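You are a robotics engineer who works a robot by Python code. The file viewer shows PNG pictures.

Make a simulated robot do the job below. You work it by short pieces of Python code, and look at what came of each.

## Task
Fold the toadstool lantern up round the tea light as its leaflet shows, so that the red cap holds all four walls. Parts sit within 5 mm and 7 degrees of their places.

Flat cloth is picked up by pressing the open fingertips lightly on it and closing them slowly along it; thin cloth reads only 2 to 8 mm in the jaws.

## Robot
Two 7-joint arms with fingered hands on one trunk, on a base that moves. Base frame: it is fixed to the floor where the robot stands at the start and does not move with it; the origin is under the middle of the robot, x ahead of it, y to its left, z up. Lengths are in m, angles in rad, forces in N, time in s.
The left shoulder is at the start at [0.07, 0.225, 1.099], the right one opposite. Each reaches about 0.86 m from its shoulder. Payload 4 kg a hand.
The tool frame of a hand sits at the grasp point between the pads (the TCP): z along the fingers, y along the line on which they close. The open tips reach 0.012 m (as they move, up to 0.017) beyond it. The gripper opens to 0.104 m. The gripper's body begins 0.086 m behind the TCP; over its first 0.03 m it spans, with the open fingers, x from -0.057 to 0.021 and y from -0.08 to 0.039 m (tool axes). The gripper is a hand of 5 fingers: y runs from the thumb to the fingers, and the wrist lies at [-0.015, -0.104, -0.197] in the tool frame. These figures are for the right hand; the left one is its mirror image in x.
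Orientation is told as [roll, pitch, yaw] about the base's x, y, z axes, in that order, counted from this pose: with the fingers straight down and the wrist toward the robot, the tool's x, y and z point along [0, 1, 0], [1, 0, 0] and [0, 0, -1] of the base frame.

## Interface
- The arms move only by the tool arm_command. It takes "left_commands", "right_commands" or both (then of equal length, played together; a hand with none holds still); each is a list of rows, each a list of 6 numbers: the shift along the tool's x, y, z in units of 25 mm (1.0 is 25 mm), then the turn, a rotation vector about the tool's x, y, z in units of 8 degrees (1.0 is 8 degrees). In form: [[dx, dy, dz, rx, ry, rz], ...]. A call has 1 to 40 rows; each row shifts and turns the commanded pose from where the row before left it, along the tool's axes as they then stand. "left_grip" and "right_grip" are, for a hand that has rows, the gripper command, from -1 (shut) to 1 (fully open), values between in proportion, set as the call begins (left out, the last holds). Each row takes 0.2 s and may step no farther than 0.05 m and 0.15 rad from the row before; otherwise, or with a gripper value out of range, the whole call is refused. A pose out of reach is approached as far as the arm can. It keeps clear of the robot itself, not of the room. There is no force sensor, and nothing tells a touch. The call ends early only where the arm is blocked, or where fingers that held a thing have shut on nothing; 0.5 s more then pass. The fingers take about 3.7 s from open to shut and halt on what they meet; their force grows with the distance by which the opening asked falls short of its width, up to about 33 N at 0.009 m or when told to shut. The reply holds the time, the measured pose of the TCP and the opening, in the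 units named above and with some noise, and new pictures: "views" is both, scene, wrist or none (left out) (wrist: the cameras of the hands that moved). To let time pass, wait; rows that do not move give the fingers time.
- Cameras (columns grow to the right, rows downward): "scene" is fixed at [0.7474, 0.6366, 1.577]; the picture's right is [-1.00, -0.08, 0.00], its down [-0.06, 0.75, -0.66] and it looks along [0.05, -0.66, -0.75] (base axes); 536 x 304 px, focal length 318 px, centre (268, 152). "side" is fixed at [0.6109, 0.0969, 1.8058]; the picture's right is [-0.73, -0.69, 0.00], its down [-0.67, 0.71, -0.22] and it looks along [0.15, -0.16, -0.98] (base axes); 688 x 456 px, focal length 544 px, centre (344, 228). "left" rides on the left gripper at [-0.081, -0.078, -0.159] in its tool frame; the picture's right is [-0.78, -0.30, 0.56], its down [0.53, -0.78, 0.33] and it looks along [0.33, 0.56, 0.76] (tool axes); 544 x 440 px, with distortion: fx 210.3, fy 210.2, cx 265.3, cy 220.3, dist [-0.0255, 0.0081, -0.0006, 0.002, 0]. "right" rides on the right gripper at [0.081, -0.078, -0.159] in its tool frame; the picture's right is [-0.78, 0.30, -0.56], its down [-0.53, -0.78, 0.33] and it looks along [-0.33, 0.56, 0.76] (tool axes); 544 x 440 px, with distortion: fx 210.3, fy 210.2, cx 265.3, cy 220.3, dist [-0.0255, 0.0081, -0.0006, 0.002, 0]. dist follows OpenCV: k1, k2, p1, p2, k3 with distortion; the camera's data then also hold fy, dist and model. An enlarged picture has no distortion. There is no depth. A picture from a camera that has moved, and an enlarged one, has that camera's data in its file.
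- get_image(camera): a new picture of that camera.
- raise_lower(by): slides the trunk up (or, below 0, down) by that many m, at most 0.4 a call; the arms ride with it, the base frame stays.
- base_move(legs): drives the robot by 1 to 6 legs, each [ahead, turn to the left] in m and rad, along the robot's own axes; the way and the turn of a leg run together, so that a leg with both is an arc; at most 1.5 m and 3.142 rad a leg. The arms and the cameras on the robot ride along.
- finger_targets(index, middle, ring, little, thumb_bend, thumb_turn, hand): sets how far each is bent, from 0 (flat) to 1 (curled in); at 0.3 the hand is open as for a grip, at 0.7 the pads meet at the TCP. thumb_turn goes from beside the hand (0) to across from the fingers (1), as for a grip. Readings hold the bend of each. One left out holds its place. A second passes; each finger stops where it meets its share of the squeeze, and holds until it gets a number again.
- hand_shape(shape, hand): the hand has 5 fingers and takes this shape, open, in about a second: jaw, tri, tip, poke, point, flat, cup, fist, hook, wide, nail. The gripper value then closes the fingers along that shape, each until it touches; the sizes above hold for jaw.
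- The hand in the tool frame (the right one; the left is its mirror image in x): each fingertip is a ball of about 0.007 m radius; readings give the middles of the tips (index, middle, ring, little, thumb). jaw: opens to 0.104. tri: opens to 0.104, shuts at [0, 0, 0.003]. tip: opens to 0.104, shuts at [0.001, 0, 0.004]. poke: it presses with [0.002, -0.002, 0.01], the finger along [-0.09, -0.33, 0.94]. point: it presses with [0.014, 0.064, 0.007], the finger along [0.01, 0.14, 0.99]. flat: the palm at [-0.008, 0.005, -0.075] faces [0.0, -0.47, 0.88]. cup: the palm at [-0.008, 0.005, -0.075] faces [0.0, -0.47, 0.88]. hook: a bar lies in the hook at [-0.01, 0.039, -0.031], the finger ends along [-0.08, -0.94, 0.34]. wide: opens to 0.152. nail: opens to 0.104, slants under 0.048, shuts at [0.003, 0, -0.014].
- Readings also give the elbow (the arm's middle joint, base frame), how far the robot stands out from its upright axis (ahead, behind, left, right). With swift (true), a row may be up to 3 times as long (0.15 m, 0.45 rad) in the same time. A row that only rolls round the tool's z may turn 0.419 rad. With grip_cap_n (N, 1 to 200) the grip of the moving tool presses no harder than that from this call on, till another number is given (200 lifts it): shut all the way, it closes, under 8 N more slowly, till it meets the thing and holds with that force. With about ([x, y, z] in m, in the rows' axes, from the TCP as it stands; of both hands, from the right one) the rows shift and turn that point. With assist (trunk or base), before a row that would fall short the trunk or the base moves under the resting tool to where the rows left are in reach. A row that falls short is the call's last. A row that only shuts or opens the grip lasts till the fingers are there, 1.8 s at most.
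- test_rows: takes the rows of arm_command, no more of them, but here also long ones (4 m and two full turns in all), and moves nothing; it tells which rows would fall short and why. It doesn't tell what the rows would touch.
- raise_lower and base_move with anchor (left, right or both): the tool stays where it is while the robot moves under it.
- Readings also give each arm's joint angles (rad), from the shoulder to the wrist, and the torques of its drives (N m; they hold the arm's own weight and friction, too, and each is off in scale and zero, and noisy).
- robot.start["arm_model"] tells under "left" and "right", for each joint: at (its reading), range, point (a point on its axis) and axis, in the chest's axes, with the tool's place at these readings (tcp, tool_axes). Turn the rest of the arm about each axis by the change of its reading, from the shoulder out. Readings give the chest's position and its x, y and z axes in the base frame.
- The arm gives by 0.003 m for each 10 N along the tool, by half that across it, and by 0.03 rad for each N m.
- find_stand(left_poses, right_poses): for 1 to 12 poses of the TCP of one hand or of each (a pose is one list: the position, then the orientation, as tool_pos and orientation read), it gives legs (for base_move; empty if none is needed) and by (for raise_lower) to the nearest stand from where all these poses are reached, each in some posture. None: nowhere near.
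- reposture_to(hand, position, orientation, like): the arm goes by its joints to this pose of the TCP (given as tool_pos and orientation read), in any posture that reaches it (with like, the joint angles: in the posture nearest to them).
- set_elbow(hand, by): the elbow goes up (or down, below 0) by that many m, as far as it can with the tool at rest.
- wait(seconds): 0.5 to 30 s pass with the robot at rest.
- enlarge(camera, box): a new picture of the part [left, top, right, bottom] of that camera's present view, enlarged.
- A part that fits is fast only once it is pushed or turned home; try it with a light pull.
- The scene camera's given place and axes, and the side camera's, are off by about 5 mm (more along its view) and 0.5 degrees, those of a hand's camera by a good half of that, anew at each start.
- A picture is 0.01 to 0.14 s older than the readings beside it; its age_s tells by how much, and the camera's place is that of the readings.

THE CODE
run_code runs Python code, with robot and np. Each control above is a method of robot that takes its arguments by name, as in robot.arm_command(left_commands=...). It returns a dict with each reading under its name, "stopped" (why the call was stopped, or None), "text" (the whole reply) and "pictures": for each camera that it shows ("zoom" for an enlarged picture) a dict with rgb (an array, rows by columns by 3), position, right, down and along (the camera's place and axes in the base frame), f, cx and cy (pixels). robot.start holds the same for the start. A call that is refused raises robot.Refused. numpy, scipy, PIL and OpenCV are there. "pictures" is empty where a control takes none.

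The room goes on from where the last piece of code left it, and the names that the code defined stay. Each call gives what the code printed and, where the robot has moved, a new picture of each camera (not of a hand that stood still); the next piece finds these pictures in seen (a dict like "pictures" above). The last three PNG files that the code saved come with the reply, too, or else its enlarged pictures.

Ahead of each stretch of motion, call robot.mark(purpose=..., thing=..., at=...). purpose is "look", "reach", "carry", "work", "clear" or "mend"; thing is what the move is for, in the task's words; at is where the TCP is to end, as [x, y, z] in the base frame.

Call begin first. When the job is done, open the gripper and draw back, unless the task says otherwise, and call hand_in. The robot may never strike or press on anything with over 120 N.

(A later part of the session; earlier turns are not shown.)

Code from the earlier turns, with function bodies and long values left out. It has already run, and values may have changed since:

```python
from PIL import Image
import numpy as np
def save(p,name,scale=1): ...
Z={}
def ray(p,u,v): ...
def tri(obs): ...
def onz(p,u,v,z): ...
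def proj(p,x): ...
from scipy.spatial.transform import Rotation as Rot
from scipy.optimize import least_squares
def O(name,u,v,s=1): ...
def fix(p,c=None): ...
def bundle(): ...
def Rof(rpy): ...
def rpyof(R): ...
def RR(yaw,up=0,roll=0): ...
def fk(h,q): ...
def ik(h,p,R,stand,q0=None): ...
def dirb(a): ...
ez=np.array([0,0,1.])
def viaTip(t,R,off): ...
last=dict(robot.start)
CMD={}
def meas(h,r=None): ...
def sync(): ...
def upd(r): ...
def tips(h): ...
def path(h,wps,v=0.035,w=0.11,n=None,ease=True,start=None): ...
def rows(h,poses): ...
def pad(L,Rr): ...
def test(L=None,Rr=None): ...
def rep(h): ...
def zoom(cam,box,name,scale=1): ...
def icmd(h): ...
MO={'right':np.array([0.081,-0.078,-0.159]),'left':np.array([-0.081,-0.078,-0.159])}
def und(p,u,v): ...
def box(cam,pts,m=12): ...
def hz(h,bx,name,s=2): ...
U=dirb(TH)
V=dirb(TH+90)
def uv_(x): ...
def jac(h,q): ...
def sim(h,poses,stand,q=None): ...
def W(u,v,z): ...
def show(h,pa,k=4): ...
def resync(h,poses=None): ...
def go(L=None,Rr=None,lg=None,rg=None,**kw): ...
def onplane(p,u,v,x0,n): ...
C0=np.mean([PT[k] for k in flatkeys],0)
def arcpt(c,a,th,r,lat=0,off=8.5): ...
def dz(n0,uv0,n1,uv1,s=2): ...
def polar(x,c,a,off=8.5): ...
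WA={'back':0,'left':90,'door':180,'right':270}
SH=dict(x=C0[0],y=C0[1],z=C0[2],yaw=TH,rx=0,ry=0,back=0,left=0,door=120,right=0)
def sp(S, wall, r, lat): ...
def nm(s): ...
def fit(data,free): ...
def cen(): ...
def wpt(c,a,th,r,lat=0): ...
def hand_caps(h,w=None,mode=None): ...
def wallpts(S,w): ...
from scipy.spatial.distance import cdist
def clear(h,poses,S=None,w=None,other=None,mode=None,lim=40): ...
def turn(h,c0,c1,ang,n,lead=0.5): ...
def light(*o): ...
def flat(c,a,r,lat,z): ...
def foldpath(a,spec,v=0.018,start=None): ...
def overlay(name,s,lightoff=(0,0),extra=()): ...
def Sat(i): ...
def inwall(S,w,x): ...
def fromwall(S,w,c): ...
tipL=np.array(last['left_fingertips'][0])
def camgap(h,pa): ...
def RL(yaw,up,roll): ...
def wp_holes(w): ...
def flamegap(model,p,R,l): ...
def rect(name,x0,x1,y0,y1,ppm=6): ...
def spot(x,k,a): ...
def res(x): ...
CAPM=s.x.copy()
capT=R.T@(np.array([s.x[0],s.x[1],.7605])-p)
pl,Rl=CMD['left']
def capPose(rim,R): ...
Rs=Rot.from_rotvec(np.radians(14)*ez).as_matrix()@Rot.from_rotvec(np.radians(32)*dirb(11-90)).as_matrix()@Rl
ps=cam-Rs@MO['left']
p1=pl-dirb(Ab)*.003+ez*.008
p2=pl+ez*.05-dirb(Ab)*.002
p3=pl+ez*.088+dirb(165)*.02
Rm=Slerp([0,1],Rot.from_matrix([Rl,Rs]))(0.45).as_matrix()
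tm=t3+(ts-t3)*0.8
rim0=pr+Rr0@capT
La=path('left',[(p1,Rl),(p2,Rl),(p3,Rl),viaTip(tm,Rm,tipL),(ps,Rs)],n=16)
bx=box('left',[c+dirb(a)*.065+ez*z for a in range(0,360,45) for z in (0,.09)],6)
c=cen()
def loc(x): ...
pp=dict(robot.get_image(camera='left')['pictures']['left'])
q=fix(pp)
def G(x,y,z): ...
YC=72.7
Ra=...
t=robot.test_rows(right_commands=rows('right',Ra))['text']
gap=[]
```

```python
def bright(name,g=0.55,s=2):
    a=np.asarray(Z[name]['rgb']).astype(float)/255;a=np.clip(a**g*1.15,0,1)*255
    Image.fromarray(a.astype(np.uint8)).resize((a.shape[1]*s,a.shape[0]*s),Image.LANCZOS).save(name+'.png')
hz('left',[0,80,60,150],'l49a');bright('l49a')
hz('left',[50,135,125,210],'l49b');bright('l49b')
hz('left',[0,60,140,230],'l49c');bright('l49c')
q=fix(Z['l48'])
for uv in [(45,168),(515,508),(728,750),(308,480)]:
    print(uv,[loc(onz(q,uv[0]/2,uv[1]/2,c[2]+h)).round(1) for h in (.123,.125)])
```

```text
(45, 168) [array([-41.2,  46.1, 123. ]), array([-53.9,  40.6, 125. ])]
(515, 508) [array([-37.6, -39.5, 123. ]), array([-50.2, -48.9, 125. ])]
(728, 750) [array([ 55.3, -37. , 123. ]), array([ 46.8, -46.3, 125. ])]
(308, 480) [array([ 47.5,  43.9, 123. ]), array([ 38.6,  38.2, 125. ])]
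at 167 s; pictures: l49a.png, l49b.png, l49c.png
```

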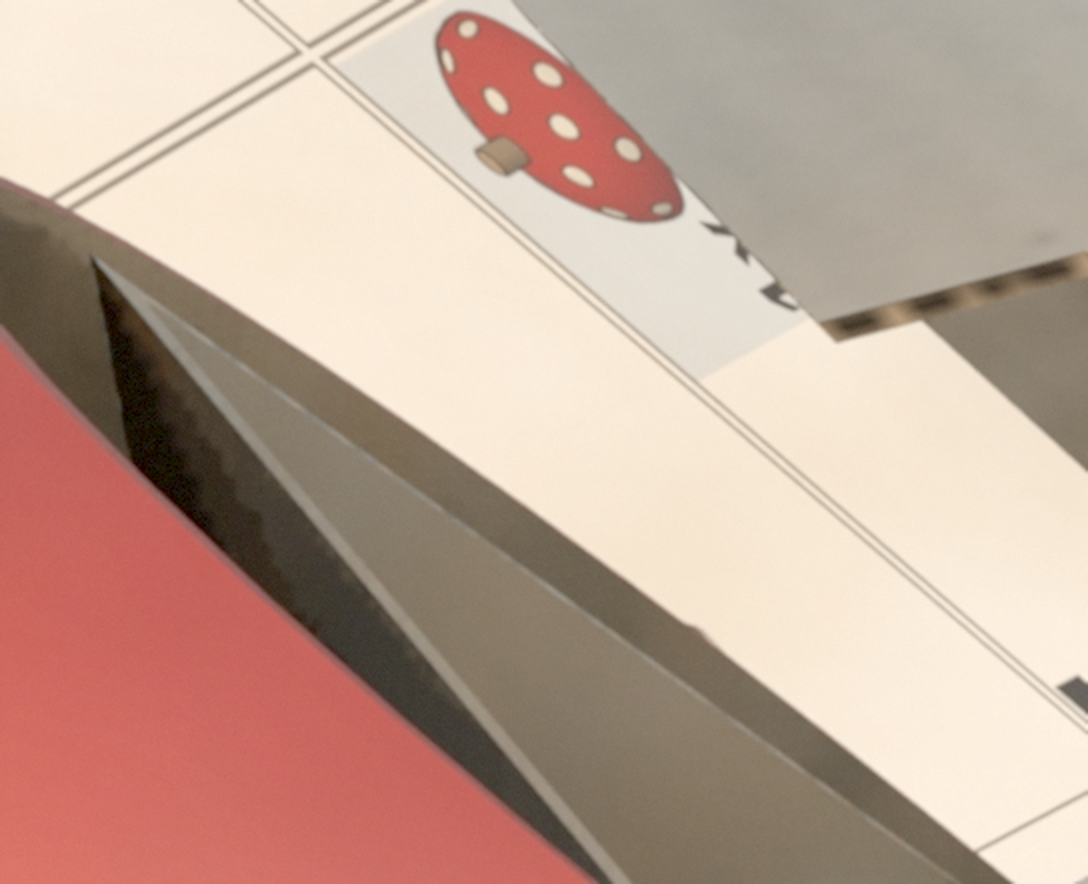

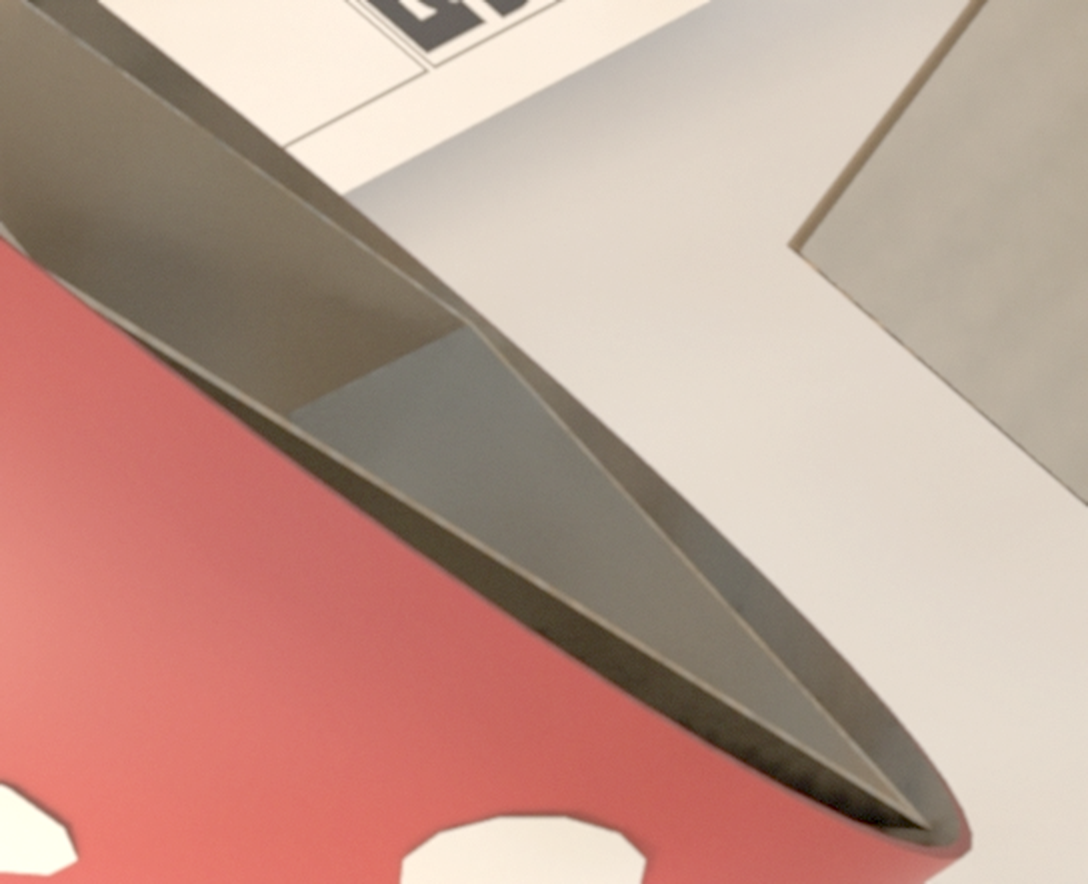

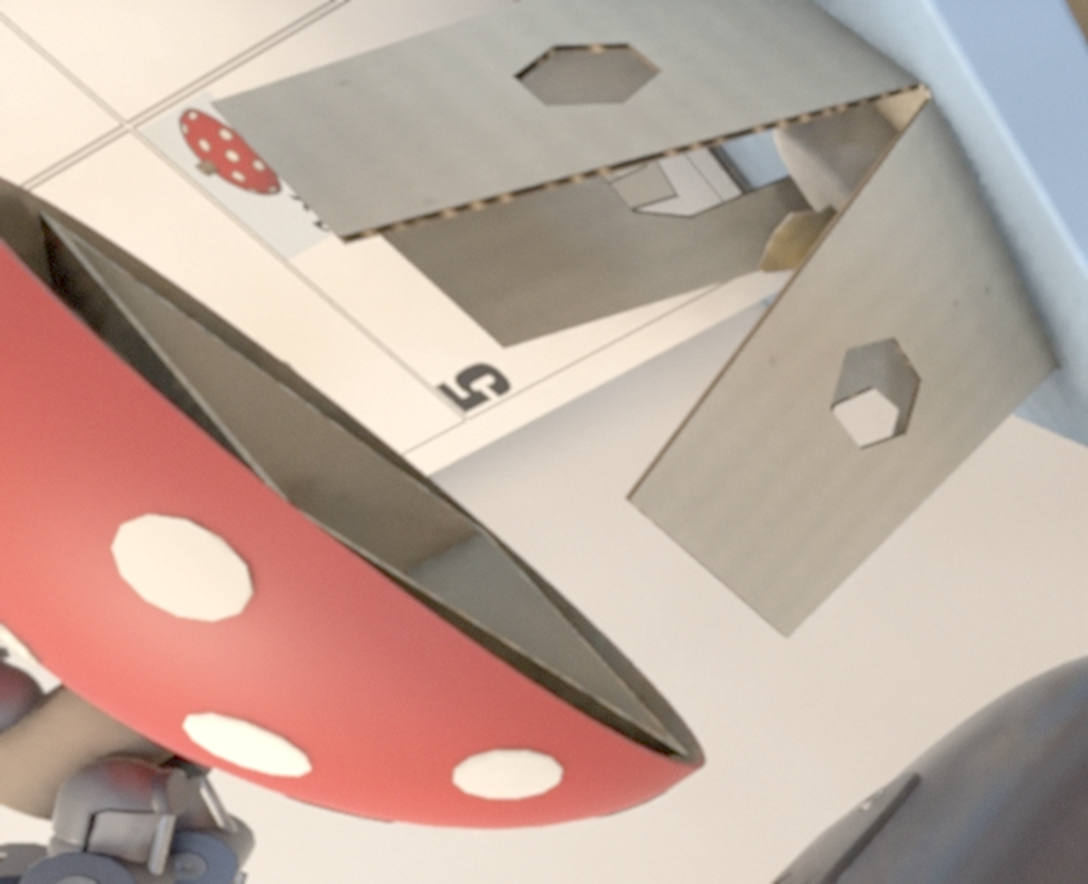

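```python
def spotC(k,a): x=CAPM;return dirb(a+67.5)*x[3+2*k]/1000+ez*x[4+2*k]/1000   # cap frame: x along a funnel side normal (back)
def capfit(data,fun=None,walls=None,x0=None,prior=0.001):
    names=list(data)
    p,R=CMD['right'];r0=p+R@capT;R0=R@RCT
    def res(x):
        Rc=Rot.from_rotvec(x[3:6]).as_matrix()@R0;of=x[9:].reshape(-1,3);r=list(of.ravel()/prior)
        if not fun: r+=[x[6]-44,x[7],x[8]]
        for i,n in enumerate(names):
            s,L=data[n];q=fix(Z[n])
            P=[(x[:3]+Rc@spotC(k,a),(u,v)) for k,a,u,v in L]
            if fun and n in fun: P+=[(x[:3]+Rc@(dirb(a+x[7])*x[6]*2**.5+ez*x[8])/1000,(u,v)) for a,u,v in fun[n]]
            if walls and n in walls: P+=[(sp(SH,*nm(k)),uv) for k,uv in walls[n].items()]
            for X,uv in P:
                X=X+of[i];r+=list((proj(q,X)-np.array(uv)/s)*((X-q['position'])@q['along'])/q['f']/0.0004)
        return np.array(r)
    s=least_squares(res,np.r_[r0,0,0,0,44,0,0,np.zeros(3*len(names))],x_scale=[.001]*3+[.01]*3+[1]*3+[.001]*(3*len(names)))
    Rc=Rot.from_rotvec(s.x[3:6]).as_matrix()@R0
    Rl_=Rot.from_euler('z',SH['yaw'],degrees=True).as_matrix()
    print('rim',loc(s.x[:3]).round(1),'cmd',loc(r0).round(1),'rot(lantern axes)',np.degrees(Rot.from_matrix(Rl_.T@Rc).as_rotvec()).round(1),'funnel',s.x[6:9].round(1),'offs',(s.x[9:]*1000).round(1),'rms',round(.4*np.sqrt(np.mean(s.fun**2)),2))
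    return s.x[:3],Rc
RCT=RR(25).T@Rot.from_euler('z',CAPM[2]-67.5,degrees=True).as_matrix()
D={'c48':(2,[(0,-90,503,308),(0,0,596,200),(1,-45,614,306),(1,-135,398,348),(1,45,588,132),(2,-67.5,597,403),(2,-112.5,449,434),(2,-22.5,683,293),(2,-157.5,337,362)]),
'l49c':(2,[(2,-22.5,182,567),(2,-67.5,508,774),(1,-45,247,745)]),
'r48':(2,[(0,0,520,383),(0,-90,682,154),(0,90,757,573),(1,-45,464,174),(1,45,521,633),(2,-22.5,291,283),(2,22.5,319,598),(2,67.5,561,769),(2,-67.5,469,83)])}
cp,cR=capfit(D,{'l49c':[(135,42,213),(225,479,525),(315,686,756)]},{'l49c':{'leftT+':(214,101),'leftT-':(346,241),'backT+':(628,497),'backT-':(787,637),'doorT+':(506,347),'backB-':(1057,365)},'c48':{'backT+':(661,419),'backT-':(553,490)}})
ms=[]
for i in range(6):
    r=robot.get_image(camera='right');ms.append(r['right_tool_pos'] if 'right_tool_pos' in r else None)
print(ms, CMD['right'][0], icmd('right'))
# funnel slope from its far corner edge
q=fix(Z['l49b']);n=cR@dirb(135)
for uv in[(468,325),(290,412)]:
    o,d=ray(q,uv[0]/2,uv[1]/2);
    print([ (cR.T@(o+d*t-cp)*1000).round(1) for t in [((cp-o)@n)/(d@n)]])
for sl in (0.6,0.8,1.0,1.2):
    a=proj(q,cp+cR@np.array([-.043,-.043,0]))*2;b=proj(q,cp+cR@np.array([-.043+.005*sl,-.043+.005*sl,.005]))*2;print(sl,a.round(),b.round(),np.degrees(np.arctan2(*(b-a)[::-1])).round(1))
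print(np.degrees(np.arctan2(87,-178)))
```

```text
rim [  1.3  -1.  126.5] cmd [ -2.   0. 125.] rot(lantern axes) [-0.8 -0.3 -0.9] funnel [45.  -1.6  0.4] offs [-0.4  0.2 -0.2 -0.3  0.  -2.9  1.2 -2.  -0.9] rms 0.33
[None, None, None, None, None, None] [0.9329 0.2476 0.9598] [0.9313 0.2485 0.958 ]
[array([-43.5, -43.5,  -2.4])]
[array([-30.9, -30.9,  13.1])]
0.6 [447. 338.] [395. 366.] 152.1
0.8 [447. 338.] [391. 365.] 153.8
1.0 [447. 338.] [388. 365.] 155.3
1.2 [447. 338.] [384. 365.] 156.7
153.9522781457081
at 167 s; pictures: scene, side
```

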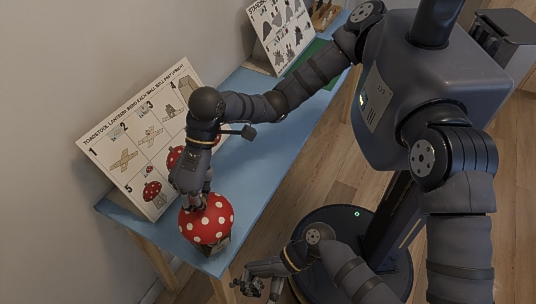

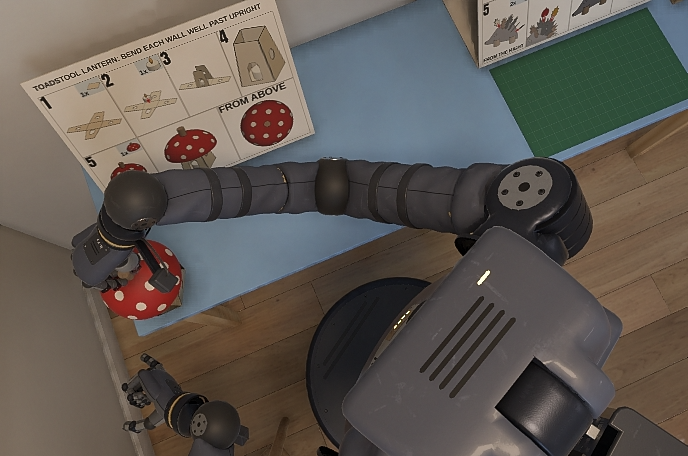

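```python
print(last['text'])
r=robot.get_image(camera='right');print(r['text'])
print(robot.test_rows(right_commands=[[0]*6])['text'])
zoom('side',[90,225,200,330],'s50',1.5)
zoom('scene',[165,175,255,265],'c50',2)
hz('left',[0,20,200,230],'l50')
for n in('l47','l49c','l50','r48'): print(n,np.round(Z[n]['position'],4),np.round(Z[n]['along'],4))
overlay('l50',2);overlay('c50',2);overlay('s50',1.5)
```

```text
time: 167.4
left_tool_pos: [0.806, 0.4342, 0.813]
left_orientation: [1.186, 0.49, -0.579]
left_grip_width: 0.1085
left_shape: fingers
left_bend: [0.0, 1.0, 1.0, 1.0, 0.55, 0.96]
left_fingertips: [[-0.0117, 0.0955, -0.0249], [0.01, -0.0073, -0.0568], [0.0252, -0.0106, -0.0631], [0.0355, -0.0098, -0.0671], [-0.0075, -0.0256, 0.0012]]
left_joint angles: [0.133, 1.042, -0.913, 2.286, -0.318, -1.374, -0.197]
left_joint torques: [4.52, 5.09, 5.1, 5.38, -0.98, -0.22, 0.05]
left_elbow: [0.4695, 0.5479, 0.9931]
right_tool_pos: [0.931, 0.2499, 0.9586]
right_orientation: [0.0, 0.0, 1.272]
right_grip_width: 0.0067
right_shape: tri
right_bend: [0.67, 0.67, 1.0, 1.0, 0.68, 1.0]
right_fingertips: [[0.009, 0.0099, 0.0039], [-0.0094, 0.0118, 0.0037], [-0.025, -0.0044, -0.0667], [-0.0379, -0.0051, -0.0714], [-0.0001, -0.0131, 0.0034]]
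right_joint angles: [0.869, -0.161, -0.679, 1.532, -2.496, 1.62, 3.011]
right_joint torques: [15.35, -4.22, 4.12, 5.08, -0.01, -0.91, -0.04]
right_elbow: [0.7908, -0.0708, 0.9703]
right joints allow a turn about the tool's z of: [0.0, -1.396]
trunk travel left (down, up): [-0.665, 0.275]
robot x, y, heading: [0.4411, 0.0349, 0.16]
stands out: [0.582, 0.27, 0.576, 0.308]
chest position: [0.4422, 0.0358, 1.1694]
chest axes: [[0.9876, 0.157, -0.0001], [-0.157, 0.9876, 0.0], [0.0001, 0.0, 1.0]]
taken
every row is in reach
right fingertips at the last pose, as now bent (base frame): [[0.926, 0.26, 0.954], [0.944, 0.257, 0.955], [0.954, 0.237, 1.024], [0.965, 0.233, 1.029], [0.928, 0.236, 0.955]]
l47 [0.6452 0.3298 0.835 ] [ 0.8747  0.4212 -0.2398]
l49c [0.6452 0.3299 0.8351] [ 0.8746  0.4206 -0.2414]
l50 [0.6452 0.3299 0.8351] [ 0.8746  0.4206 -0.2414]
r48 [0.8321 0.198  1.1188] [ 0.4844  0.4313 -0.7611]
at 167 s; pictures: scene, side, l50_o.png, c50_o.png, s50_o.png
```

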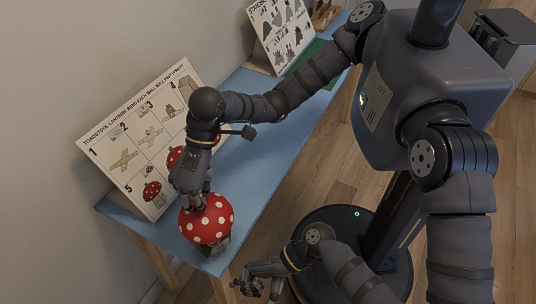

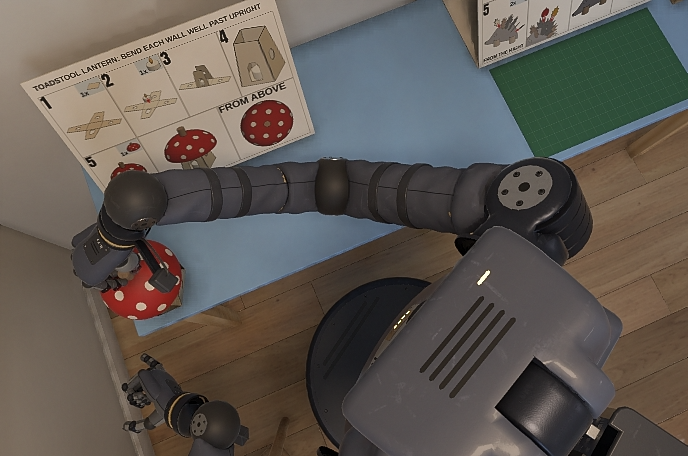

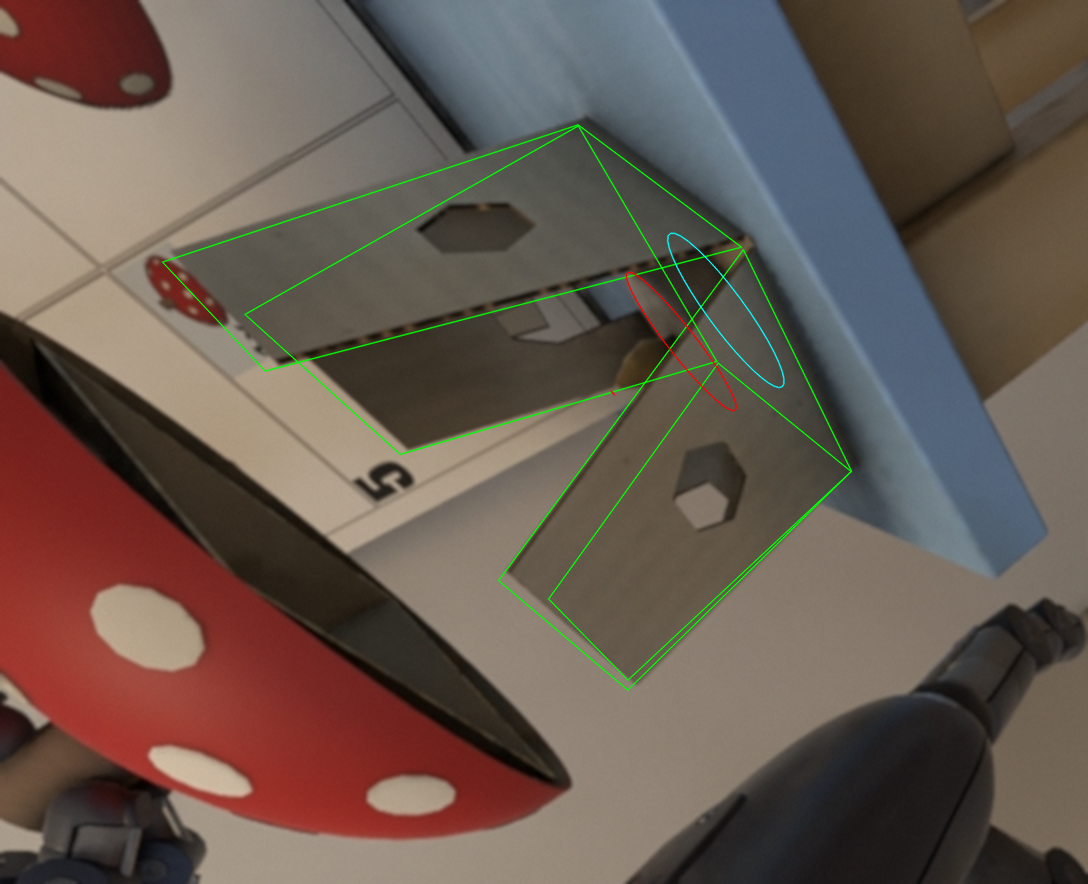

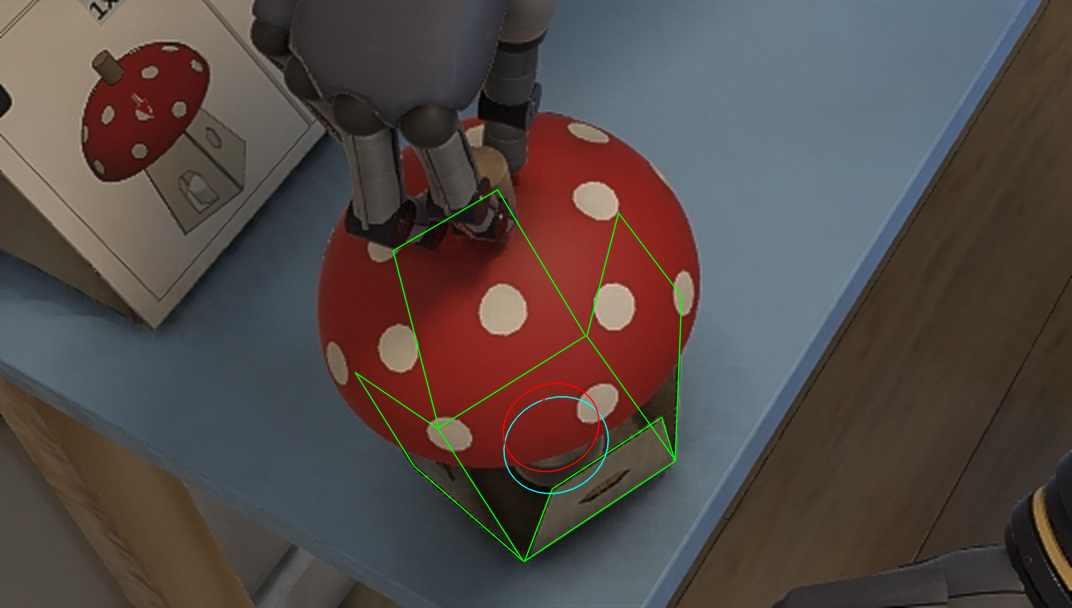

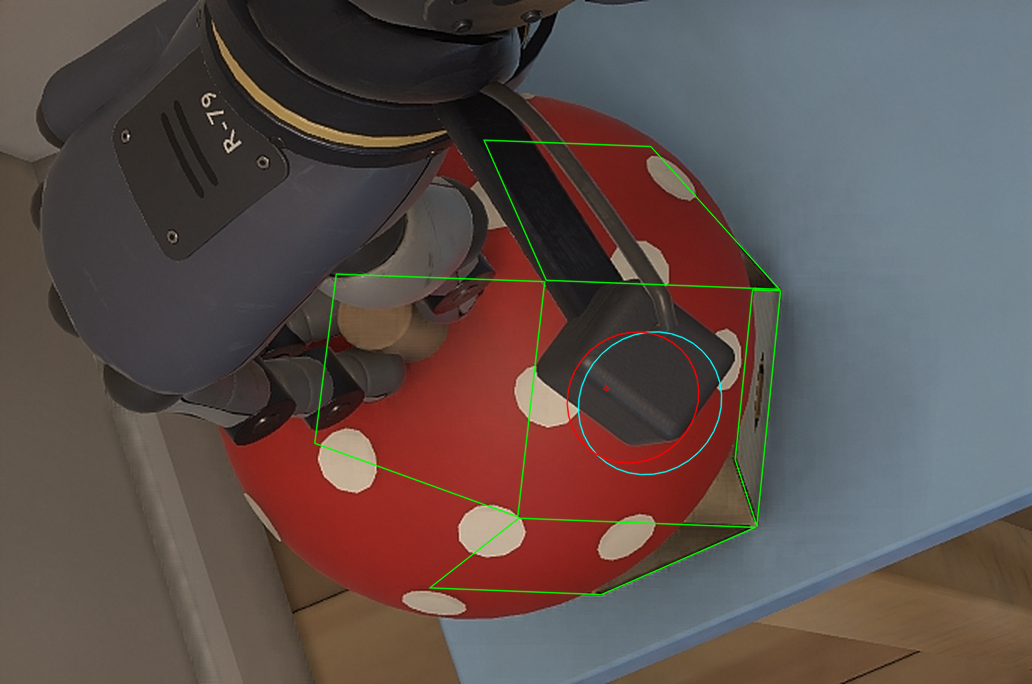

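```python
D['s50']=(1.5,[(0,-90,347,461),(1,-45,491,531),(2,-22.5,626,536),(2,-67.5,434,602),(2,67.5,671,177)])
cp,cR=capfit(D,{'l49c':[(135,42,213),(225,479,525),(315,686,756)]},{'l49c':{'leftT+':(214,101),'leftT-':(346,241),'backT+':(628,497),'backT-':(787,637),'doorT+':(506,347),'backB-':(1057,365)},'c48':{'backT+':(661,419),'backT-':(553,490)},'s50':{'leftT-':(736,459),'leftB-':(757,526),'leftB+':(780,290)}})
p,R=CMD['right'];capT=R.T@(cp-p);RCT=R.T@cR;print(capT)
RL=Rot.from_euler('z',SH['yaw'],degrees=True).as_matrix()
FY=1.0  # funnel is turned about -1 deg against the spot frame
def capAt(x,y,z,tilt=0):
    Rc=RL@Rot.from_rotvec(np.radians(tilt)*np.array([1,-1,0])/2**.5).as_matrix()@Rot.from_euler('z',FY,degrees=True).as_matrix()
    R=Rc@RCT.T;return G(x,y,z)-R@capT,R
p,R=capAt(-21,-18,91,9);print(np.degrees(rpyof(R)),[loc(p+R@capT+R@RCT@np.array(k)*.044).round(1) for k in([-1,-1,0],[1,1,0],[1,-1,0])])
Rb=path('right',[capAt(-22,-19,110,7),capAt(-22,-19,91,9),capAt(-3,-3,96,9),capAt(-1,-1,87,0),capAt(0,0,64,0)],n=24)
test(None,Rb);show('right',Rb)
# left hand
def leftAt(r,h,pitch=0,yaw=0,lat=0):
    a=SH['yaw']+45;R=RR(a+180+90+yaw,0,0)   # y to the left of the approach
    z=dirb(a+180+yaw);y=dirb(a+270+yaw);R=np.array([np.cross(y,z),y,z]).T
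    R=R@Rot.from_euler('y',pitch,degrees=True).as_matrix()
    return cen()+(dirb(a)*r+ez*h+dirb(a-90)*lat)/1000,R
for pit in(0,10,20):
    p,R=leftAt(40,62,pit);print(pit,R.round(2),'cam',loc(p+R@MO['left']).round(),np.degrees(Rot.from_matrix(CMD['left'][1].T@R).magnitude()))
    Lb=path('left',[leftAt(95,64,pit),leftAt(40,62,pit)]);test(Lb);show('left',Lb);camgap('left',Lb);clear('left',Lb[-1:],w=.04,mode='tri',S=dict(SH,back=87,left=87))
```

```text
rim [  0.9  -1.2 126.5] cmd [ -2.   0. 125.] rot(lantern axes) [-0.7 -0.2 -0.9] funnel [45.  -1.5  0.4] offs [-0.6  0.2 -0.5 -0.4  0.1 -2.9  0.9 -1.8 -1.  -0.  -0.3  0.2] rms 0.32
[0.001  0.0053 0.0713]
[ 9.0278  2.528  74.8688] [array([-63.7, -62.2,  81.3]), array([ 21.7,  26.2, 100.7]), array([ 23.8, -61.2,  91.2])]
every row is in reach
right fingertips at the last pose, as now bent (base frame): [[0.926, 0.259, 0.891], [0.944, 0.256, 0.892], [0.956, 0.237, 0.962], [0.967, 0.233, 0.967], [0.929, 0.234, 0.893]]
   right [ 0.88 -0.15 -0.66  1.5  -2.48  1.62  2.99] [ 0.793 -0.073  0.976]
   right [ 0.93 -0.16 -0.61  1.36 -2.41  1.6   2.91] [ 0.802 -0.071  0.988]
   right [ 0.93 -0.17 -0.58  1.23 -2.36  1.56  2.84] [ 0.802 -0.07   0.99 ]
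   right [ 0.89 -0.17 -0.6   1.33 -2.38  1.59  2.9 ] [ 0.793 -0.07   0.978]
   right [ 0.84 -0.15 -0.66  1.45 -2.45  1.57  2.93] [ 0.785 -0.077  0.964]
   right [ 0.81 -0.13 -0.7   1.49 -2.49  1.54  2.93] [ 0.779 -0.082  0.955]
   right [ 0.78 -0.12 -0.71  1.48 -2.5   1.51  2.92] [ 0.774 -0.086  0.948]
0 [[ 0.    0.07  1.  ]
 [ 0.    1.   -0.07]
 [-1.    0.    0.  ]] cam [ 86. 196. 143.] 167.21709344380622
every row is in reach
left fingertips at the last pose, as now bent (base frame): [[0.874, 0.351, 0.836], [0.836, 0.251, 0.814], [0.829, 0.248, 0.799], [0.825, 0.248, 0.788], [0.893, 0.229, 0.832]]
   left [ 0.15  1.02 -0.93  2.28 -0.33 -1.4  -0.24] [0.471 0.544 0.987]
   left [ 0.22  0.9  -1.04  2.26 -0.39 -1.57 -0.5 ] [0.492 0.522 0.958]
   left [ 0.29  0.76 -1.18  2.19 -0.49 -1.75 -0.81] [0.52  0.493 0.931]
   left [ 0.37  0.65 -1.34  2.09 -0.59 -1.91 -1.12] [0.548 0.466 0.915]
   left [ 0.44  0.57 -1.5   1.99 -0.67 -2.03 -1.45] [0.572 0.447 0.909]
   left [ 0.52  0.52 -1.66  1.91 -0.72 -2.12 -1.78] [0.594 0.437 0.911]
   left [ 0.6   0.51 -1.81  1.87 -0.75 -2.17 -2.1 ] [0.614 0.436 0.92 ]
   left [ 0.69  0.51 -1.95  1.88 -0.76 -2.18 -2.4 ] [0.633 0.439 0.935]
   left [ 0.77  0.51 -2.05  1.9  -0.75 -2.17 -2.64] [0.649 0.444 0.95 ]
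   left [ 0.82  0.47 -1.98  1.79 -0.67 -2.05 -2.63] [0.666 0.435 0.957]
camera to forearm axis [106, 105, 103, 101, 97, 93, 89, 83, 77, 70, 63, 55, 47, 39, 31, 23, 15, 6, 2, 10, 18, 25, 33, 40, 47, 53, 59, 64, 69, 74, 78, 81, 84, 84, 85, 86]
left {'back': (-0.6, 'indextip', 0), 'left': (1.2, 'thumbtip', 0), 'table': (9.4, 'little_c', 0)}
10 [[-0.17  0.07  0.98]
 [ 0.01  1.   -0.06]
 [-0.98  0.   -0.17]] cam [ 74. 184. 169.] 172.47376535934066
every row is in reach
left fingertips at the last pose, as now bent (base frame): [[0.877, 0.351, 0.84], [0.835, 0.251, 0.824], [0.826, 0.248, 0.81], [0.82, 0.249, 0.8], [0.895, 0.229, 0.831]]
   left [ 0.15  1.03 -0.93  2.28 -0.32 -1.39 -0.24] [0.47  0.545 0.988]
   left [ 0.21  0.92 -1.03  2.27 -0.38 -1.54 -0.5 ] [0.49  0.526 0.963]
   left [ 0.29  0.8  -1.17  2.22 -0.45 -1.71 -0.81] [0.515 0.502 0.939]
   left [ 0.36  0.7  -1.32  2.15 -0.54 -1.86 -1.13] [0.541 0.479 0.923]
   left [ 0.44  0.62 -1.48  2.07 -0.6  -1.98 -1.46] [0.566 0.461 0.917]
   left [ 0.52  0.58 -1.63  2.01 -0.64 -2.07 -1.8 ] [0.588 0.452 0.919]
   left [ 0.61  0.56 -1.78  1.99 -0.65 -2.13 -2.14] [0.61  0.449 0.928]
   left [ 0.7   0.55 -1.91  1.99 -0.64 -2.15 -2.44] [0.631 0.451 0.942]
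   left [ 0.79  0.54 -2.01  2.01 -0.62 -2.15 -2.7 ] [0.65  0.454 0.959]
   left [ 0.86  0.51 -1.96  1.9  -0.53 -2.03 -2.75] [0.67  0.446 0.97 ]
   left [ 0.86  0.51 -1.96  1.9  -0.53 -2.03 -2.75] [0.67  0.446 0.97 ]
camera to forearm axis [106, 105, 103, 101, 98, 94, 90, 84, 78, 72, 65, 57, 49, 41, 32, 24, 15, 8, 6, 12, 20, 28, 35, 43, 50, 56, 62, 68, 73, 77, 81, 85, 88, 90, 91, 92, 92]
left {'back': (-1.5, 'indextip', 0), 'left': (1.3, 'thumbtip', 0), 'table': (17.9, 'little_c', 0)}
20 [[-0.34  0.07  0.94]
 [ 0.02  1.   -0.06]
 [-0.94  0.   -0.34]] cam [ 59. 169. 192.] 177.77185965116345
left hand would fall short: row 35 (row 35: joint 6, 7 at its end (1 is at the shoulder); short by 0.004 m and 0.052 rad; another posture of the arm reaches the last pose; with assist the robot looks for a place from which the rows are in reach)
left fingertips at the last pose, as now bent (base frame): [[0.88, 0.351, 0.844], [0.836, 0.251, 0.834], [0.825, 0.249, 0.822], [0.817, 0.249, 0.813], [0.896, 0.229, 0.831]]
   left [ 0.15  1.03 -0.93  2.28 -0.32 -1.39 -0.24] [0.47  0.545 0.989]
   left [ 0.21  0.94 -1.03  2.28 -0.36 -1.51 -0.5 ] [0.487 0.53  0.968]
   left [ 0.28  0.84 -1.15  2.25 -0.41 -1.66 -0.8 ] [0.51  0.51  0.947]
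   left [ 0.36  0.75 -1.3   2.2  -0.47 -1.8  -1.13] [0.535 0.491 0.932]
   left [ 0.44  0.68 -1.45  2.15 -0.52 -1.92 -1.48] [0.559 0.476 0.926]
   left [ 0.52  0.63 -1.6   2.11 -0.54 -2.02 -1.82] [0.583 0.467 0.928]
   left [ 0.62  0.6  -1.74  2.09 -0.54 -2.09 -2.16] [0.606 0.463 0.936]
   left [ 0.72  0.59 -1.86  2.09 -0.51 -2.12 -2.48] [0.63  0.462 0.95 ]
   left [ 0.82  0.57 -1.96  2.11 -0.47 -2.14 -2.74] [0.651 0.462 0.967]
   left [ 0.89  0.55 -1.94  2.04 -0.39 -2.05 -2.86] [0.67  0.457 0.98 ]
   left [ 0.91  0.53 -1.92  1.99 -0.36 -2.01 -2.86] [0.676 0.454 0.983]
camera to forearm axis [106, 105, 104, 101, 99, 95, 91, 86, 80, 74, 67, 59, 51, 43, 35, 27, 19, 13, 13, 17, 24, 31, 39, 46, 53, 59, 65, 71, 76, 80, 84, 88, 91, 93, 95, 96, 97, 98]
left {'back': (-2.1, 'indextip', 0), 'left': (1.4, 'thumbtip', 0), 'table': (27.2, 'little_c', 0)}
at 167 s; pictures: scene, side
```

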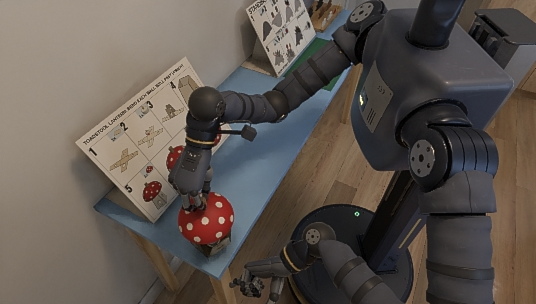

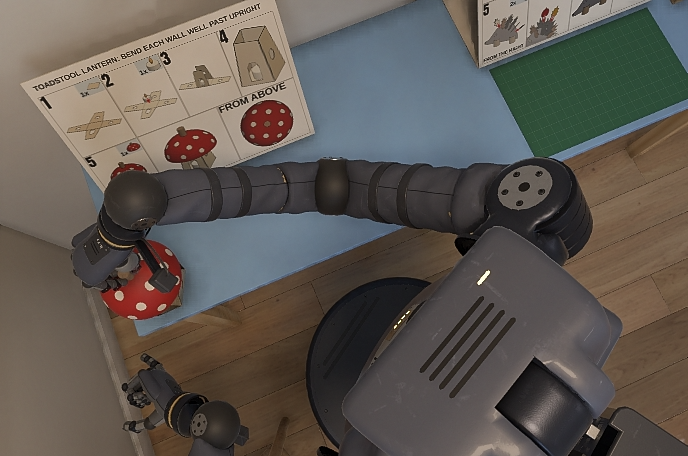

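```python
def leftAt(r,h,pitch=15,yaw=0,lat=0):
    # r,h: the middle between index and thumb tips
    a=SH['yaw']+45;z=dirb(a+180+yaw);y=dirb(a+90+yaw);R=np.array([np.cross(y,z),y,z]).T
    R=R@Rot.from_euler('y',pitch,degrees=True).as_matrix()
    return cen()+(dirb(a)*r+ez*h+dirb(a-90)*lat)/1000-R@MID,R
MID=np.array([-.002,0,.0035])
CP=np.array([[.0677*np.cos(t)*np.cos(a),.0677*np.cos(t)*np.sin(a),.056*np.sin(t)] for t in np.radians(np.arange(0,90,4)) for a in np.radians(np.arange(0,360,3))])
def capframe(pose): p,R=pose;return p+R@capT,R@RCT
def capgap(Lp,Rp,w):
    N,P,Rd=hand_caps('left',w,'tri');N2,P2,R2=hand_caps('left',w,'point')
    k=~np.isin(N,['middle','middletip']);k2=N2=='middle_c';N=np.r_[N[k],N2[k2]];P=np.r_[P[k],P2[k2]];Rd=np.r_[Rd[k],R2[k2]]
    o,Rc=capframe(Rp);d=cdist(Lp[0]+P@Lp[1].T,o+CP@Rc.T).min(1)-Rd
    return {str(n):round(1000*float(d[N==n].min()),1) for n in set(N) if d[N==n].min()<.025}
for pit in(5,15,25):
    p,R=leftAt(38.5,68,pit);print(pit,R[:,2].round(2),'cam',uv_(p+R@MO['left']),np.degrees(Rot.from_matrix(CMD['left'][1].T@R).magnitude()))
    Lb=path('left',[leftAt(100,68,pit),leftAt(38.5,68,pit)]);test(Lb);show('left',Lb,5);camgap('left',Lb);clear('left',Lb[-1:],w=.031,mode='tri',S=dict(SH,back=89,left=89))
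    print(capgap(Lb[-1],capAt(-2,-2,96,8),.031),capgap(Lb[-1],capAt(-1,-1,88,0),.031))
def tipsin(pose,S):
    o,Rc=capframe(pose);out={}
    for w in WA:
        n=dirb(WA[w]);out[w]=[(round(float((Rc.T@(sp(S,*nm(w+k))-o))@n*1000+.75),1),round(float((Rc.T@(sp(S,*nm(w+k))-o))[2]*1000),1)) for k in('T+','T-')]
    return out
def settle(pose,S,hooked):
    S=dict(S)
    for w in hooked:
        while max(a-(43.7-.8*max(b,0)) for a,b in tipsin(pose,S)[w])>0 and S[w]<100:S[w]+=.25
    return S
for ps_,bl in[((-24,-21,91,8),(75,78)),((-13,-11,94,8),(82,83)),((-2,-2,96,8),(89,89)),((-1.5,-1.5,92,4),(89,89)),((-1,-1,88,0),(89,89))]:
    S=settle(capAt(*ps_),dict(SH,back=bl[0],left=bl[1]),['door','right']);print(ps_,round(S['door'],1),round(S['right'],1),tipsin(capAt(*ps_),S))
```

```text
5 [ 0.99 -0.07  0.09] cam [-245.8   33.9  -24.9] 76.15184780368497
every row is in reach
left fingertips at the last pose, as now bent (base frame): [[0.861, 0.16, 0.817], [0.834, 0.265, 0.837], [0.827, 0.269, 0.851], [0.822, 0.269, 0.862], [0.895, 0.279, 0.824]]
   left [ 0.12  1.05 -0.93  2.3  -0.36 -1.33 -0.18] [0.464 0.548 0.994]
   left [ 0.02  1.08 -1.02  2.34 -0.74 -1.02 -0.04] [0.444 0.55  0.999]
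   left [-0.04  1.11 -1.03  2.18 -1.5  -0.59  0.56] [0.434 0.554 1.008]
   left [ 0.23  1.08 -1.21  1.92 -2.28 -0.63  1.34] [0.476 0.555 1.005]
   left [ 0.34  1.01 -1.21  1.84 -2.3  -0.57  1.43] [0.501 0.546 0.992]
camera to forearm axis [106, 106, 106, 106, 106, 106, 106, 106, 106, 106, 106, 106, 106, 106, 106, 106, 106, 106]
left {'back': (1.5, 'thumbtip', 0), 'left': (-0.2, 'indextip', 0)}
{'ring_ctip': 22.8, 'little_c': 7.0, 'little_ctip': 17.7, 'ring_c': 12.1} {'middle_c': 11.3, 'indextip': 21.8, 'thumbtip': 12.7, 'index': 19.8, 'ring_ctip': 18.4, 'little_c': 8.8, 'little_ctip': 18.9, 'ring_c': 7.5, 'thumb': 10.8}
15 [ 0.96 -0.06  0.26] cam [-228.4   40.   -50.4] 81.61884474637455
every row is in reach
left fingertips at the last pose, as now bent (base frame): [[0.863, 0.16, 0.813], [0.834, 0.265, 0.826], [0.824, 0.269, 0.839], [0.817, 0.269, 0.849], [0.896, 0.279, 0.824]]
   left [ 0.12  1.05 -0.93  2.3  -0.37 -1.33 -0.18] [0.464 0.548 0.993]
   left [ 0.    1.07 -1.03  2.31 -0.81 -1.05 -0.01] [0.442 0.547 0.995]
   left [-0.02  1.08 -1.08  2.13 -1.61 -0.72  0.57] [0.436 0.548 0.998]
   left [ 0.23  1.04 -1.28  1.82 -2.37 -0.86  1.27] [0.478 0.548 0.993]
   left [ 0.36  0.95 -1.27  1.71 -2.38 -0.79  1.38] [0.512 0.534 0.976]
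camera to forearm axis [106, 106, 106, 106, 106, 106, 106, 106, 106, 106, 106, 106, 106, 106, 106, 106, 106, 106, 106]
left {'back': (1.7, 'thumbtip', 0), 'left': (-0.7, 'indextip', 0), 'table': (37.1, 'palm', 0)}
{'little_c': 12.9, 'little_ctip': 23.9, 'ring_c': 19.8} {'middle_c': 16.8, 'indextip': 24.3, 'thumbtip': 15.6, 'index': 22.3, 'ring_ctip': 22.1, 'little_c': 13.1, 'little_ctip': 23.1, 'ring_c': 11.1, 'thumb': 14.4}
25 [ 0.9  -0.06  0.42] cam [-207.    47.5  -72.3] 87.75546000908567
every row is in reach
left fingertips at the last pose, as now bent (base frame): [[0.866, 0.16, 0.809], [0.835, 0.265, 0.816], [0.823, 0.269, 0.827], [0.815, 0.269, 0.835], [0.897, 0.279, 0.824]]
   left [ 0.12  1.05 -0.93  2.29 -0.37 -1.33 -0.18] [0.463 0.548 0.993]
   left [-0.    1.05 -1.04  2.29 -0.87 -1.07  0.02] [0.44  0.545 0.991]
   left [-0.02  1.05 -1.12  2.08 -1.68 -0.83  0.57] [0.437 0.542 0.988]
   left [ 0.22  0.98 -1.3   1.74 -2.37 -1.    1.17] [0.482 0.536 0.976]
   left [ 0.38  0.87 -1.32  1.56 -2.45 -0.99  1.33] [0.525 0.518 0.959]
camera to forearm axis [106, 106, 106, 106, 106, 106, 106, 106, 106, 106, 106, 106, 106, 106, 106, 106, 106, 106, 106, 106]
left {'back': (1.9, 'thumbtip', 0), 'left': (-1.5, 'indextip', 0), 'table': (23.6, 'palm', 0)}
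{'little_c': 19.8} {'middle_c': 22.5, 'thumbtip': 17.8, 'index': 24.6, 'little_c': 17.2, 'ring_c': 15.5, 'thumb': 17.9}
(-24, -21, 91, 8) 74.1 76.0 {'back': [(84.5, -11.8), (84.0, -7.3)], 'left': [(76.3, -5.7), (75.3, -10.2)], 'door': [(37.6, 4.2), (37.1, -0.3)], 'right': [(38.5, 0.2), (37.5, 4.7)]}
(-13, -11, 94, 8) 79.6 80.5 {'back': [(62.1, -9.3), (61.5, -4.8)], 'left': [(58.3, -4.4), (57.3, -8.9)], 'door': [(40.0, 4.5), (39.4, -0.0)], 'right': [(41.0, 0.1), (40.0, 4.6)]}
(-2, -2, 96, 8) 86.6 86.0 {'back': [(39.4, -7.2), (38.8, -2.8)], 'left': [(39.6, -2.8), (38.6, -7.2)], 'door': [(39.6, 4.7), (39.1, 0.2)], 'right': [(40.8, 0.2), (39.8, 4.7)]}
(-1.5, -1.5, 92, 4) 87.3 86.8 {'back': [(39.4, -0.1), (38.7, 2.1)], 'left': [(39.4, 2.1), (38.5, -0.1)], 'door': [(38.9, 5.8), (38.1, 3.6)], 'right': [(39.9, 3.6), (39.0, 5.8)]}
(-1, -1, 88, 0) 88.3 88.3 {'back': [(38.8, 7.0), (38.0, 7.0)], 'left': [(38.8, 7.0), (38.0, 7.0)], 'door': [(37.9, 7.0), (37.1, 7.0)], 'right': [(38.0, 7.0), (37.3, 7.0)]}
at 167 s; pictures: scene, side
```

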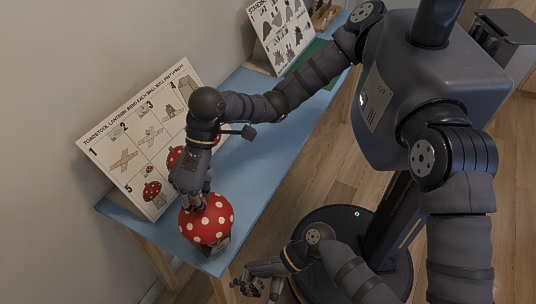

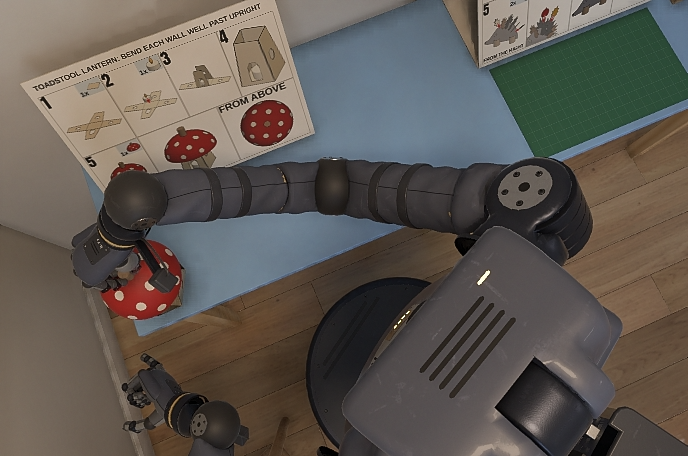

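```python
for ps_,bl in[((-22,-19,93.5,12),(74.9,77.9)),((-17,-15,94,12),(78,80)),((-12,-10.5,96,12),(82,83)),((-2,-2,99,12),(89,89)),((-1.5,-1.5,93.5,6),(89,89))]:
    S=settle(capAt(*ps_),dict(SH,back=bl[0],left=bl[1]),['door','right']);print(ps_,round(S['door'],1),round(S['right'],1),tipsin(capAt(*ps_),S))
robot.mark(purpose='reach',thing='back and left walls of the lantern',at=[float(a) for a in leftAt(55,68)[0]])
upd(robot.hand_shape(shape='tip',hand='left'));rep('left')
Lb=path('left',[leftAt(105,68,15,lat=10),leftAt(56,68,15,lat=2)],n=16)
Rb=path('right',[capAt(-20,-17,116,10),capAt(-22,-19,101,12)],n=16)
test(Lb,Rb);clear('left',Lb,w=.104,mode='tri',other=Rb);clear('left',Lb,w=.06,mode='tri',other=Rb);clear('right',Rb)
for i in range(0,16,2): clear('left',Lb[i:i+1],w=max(.06,.104-.005*i),mode='tri')
```

```text
(-22, -19, 93.5, 12) 74.1 76.0 {'back': [(81.6, -19.9), (81.3, -13.2)], 'left': [(73.8, -11.3), (72.5, -18.1)], 'door': [(39.7, 4.2), (39.5, -2.5)], 'right': [(40.7, -2.1), (39.5, 4.6)]}
(-17, -15, 94, 12) 77.6 78.8 {'back': [(71.8, -17.2), (71.5, -10.5)], 'left': [(66.6, -9.4), (65.3, -16.1)], 'door': [(39.0, 5.6), (38.7, -1.1)], 'right': [(40.1, -1.0), (38.8, 5.7)]}
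(-12, -10.5, 96, 12) 80.6 81.3 {'back': [(60.2, -15.6), (59.9, -8.9)], 'left': [(57.3, -8.5), (56.0, -15.2)], 'door': [(39.3, 5.2), (39.0, -1.5)], 'right': [(40.5, -1.4), (39.3, 5.3)]}
(-2, -2, 99, 12) 86.6 86.3 {'back': [(38.5, -13.3), (38.2, -6.6)], 'left': [(39.0, -6.6), (37.7, -13.3)], 'door': [(39.8, 4.7), (39.5, -2.0)], 'right': [(40.8, -2.0), (39.5, 4.7)]}
(-1.5, -1.5, 93.5, 6) 87.3 86.8 {'back': [(39.3, -3.1), (38.6, 0.2)], 'left': [(39.3, 0.2), (38.4, -3.1)], 'door': [(38.8, 5.8), (38.1, 2.4)], 'right': [(39.9, 2.4), (39.0, 5.8)]}
left [0.806  0.4344 0.8129] [ 68.   28.1 -33.2] err mm [-0.3 -2.3  0.5] deg [0.  0.2 0.2] w 0.0919 
  q [0.133, 1.042, -0.913, 2.286, -0.316, -1.374, -0.197] tq [4.85, 5.28, 5.09, 5.1, -1.02, -0.25, 0.01] el [0.4695, 0.5479, 0.9931] 
  bend [0.31, 0.93, 0.96, 0.97, 0.34, 0.97] tips [[0.0005, 0.0586, 0.0028], [0.0088, -0.0034, -0.0468], [0.0245, -0.0076, -0.0567], [0.036, -0.0088, -0.0625], [0.001, -0.0574, 0.002]]
every row is in reach
left fingertips at the last pose, as now bent (base frame): [[0.871, 0.199, 0.832], [0.826, 0.264, 0.828], [0.812, 0.269, 0.841], [0.804, 0.271, 0.851], [0.879, 0.315, 0.832]]
right fingertips at the last pose, as now bent (base frame): [[0.969, 0.255, 0.928], [0.987, 0.252, 0.926], [1.012, 0.232, 0.991], [1.024, 0.228, 0.993], [0.972, 0.23, 0.929]]
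left {'back': (22.7, 'thumbtip', 15), 'left': (22.4, 'middletip', 15), 'other': (125.6, 'middletip', 15)}
left {'back': (7.8, 'thumbtip', 15), 'left': (7.3, 'middletip', 15), 'other': (121.1, 'middletip', 15)}
right {}
left {}
left {}
left {}
left {}
left {}
left {}
left {}
left {'back': (24.9, 'thumbtip', 0), 'left': (22.0, 'indextip', 0)}
at 168 s; pictures: scene, left, side
```

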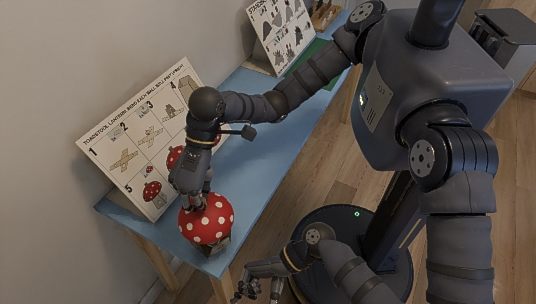

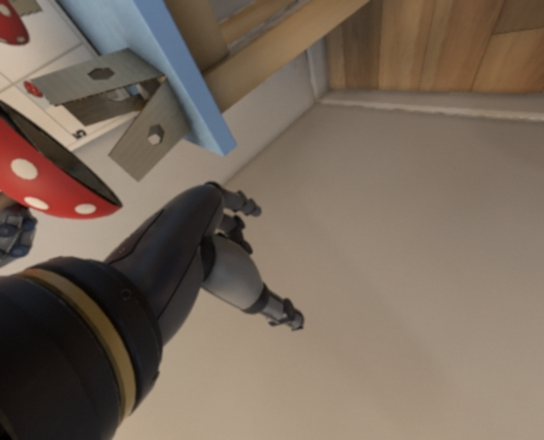

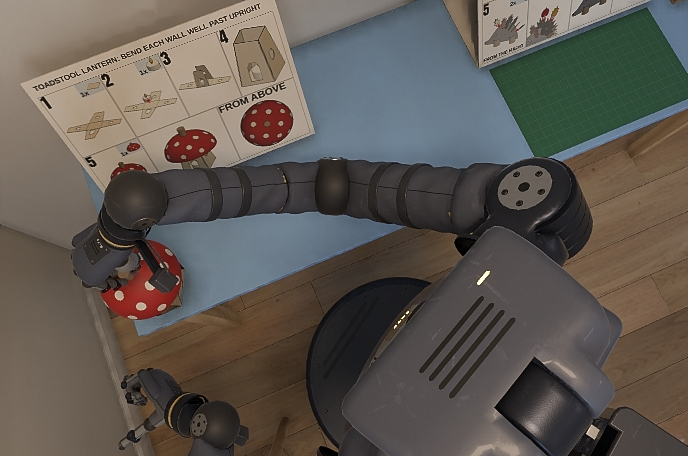

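```python
MID=np.array([.0005,0,.003])
Lb=path('left',[leftAt(105,68,15,lat=10),leftAt(55,68,15,lat=2)],n=16)
Rb=path('right',[capAt(-20,-17,116,10),capAt(-22,-19,102,12)],n=16)
t=robot.test_rows(left_commands=rows('left',Lb),right_commands=rows('right',Rb))['text'];assert 'every row is in reach' in t
go(Lb,Rb,lg=.058)
bx=box('left',[G(0,0,0)+dirb(a)*.06+ez*z for a in range(0,360,45) for z in (0.02,.09)]+[G(-22,-19,102)+dirb(a)*.07 for a in range(0,360,30)],4);print(bx)
hz('left',bx,'l51');bright('l51',.65)
zoom('scene',[165,175,255,275],'c51',2)
zoom('side',[90,215,200,335],'s51',1.5)
```

```text
left [0.8768 0.2577 0.827 ] [105.   -0.1 -93.7] err mm [ 1.1  0.4 -1.8] deg [-0.1  0.   0.1] w 0.0573 
  q [0.305, 0.969, -1.255, 1.726, -2.395, -0.805, 1.368] tq [5.24, 4.98, 5.08, 5.38, -0.06, -1.06, -0.04] el [0.5028, 0.5333, 0.9815] 
  bend [0.47, 0.93, 0.95, 0.96, 0.48, 1.0] tips [[-0.0003, 0.0364, 0.0039], [0.0093, -0.0028, -0.0475], [0.0254, -0.0062, -0.0546], [0.0357, -0.0085, -0.0621], [-0.0002, -0.0365, 0.0034]]
right [0.9752 0.2415 0.9317] [11.8  3.3 74.9] err mm [-1.6 -0.5 -2.1] deg [-0.2 -0.1 -0.1] w 0.0055 
  q [1.105, -0.014, -0.888, 1.169, -1.997, 1.393, 2.969] tq [18.31, -2.93, 5.66, 4.42, 0.24, -0.72, -0.03] el [0.8419, -0.1084, 1.0334] 
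  bend [0.66, 0.66, 1.0, 1.0, 0.68, 1.0] tips [[0.0089, 0.0097, 0.0051], [-0.0077, 0.0123, 0.0037], [-0.025, -0.0044, -0.0667], [-0.0379, -0.0051, -0.0714], [-0.0001, -0.0131, 0.0034]]
NOTE ["left joints allow a turn about the tool's z of: [0.524, -2.094]", "right joints allow a turn about the tool's z of: [0.0, -0.698]"]
[np.float64(248.905836833278), np.float64(191.77735545688526), np.float64(383.7424401190394), np.float64(334.38581183042356)]
at 174 s; pictures: scene, right, left, side, l51.png, c51.png, s51.png
```

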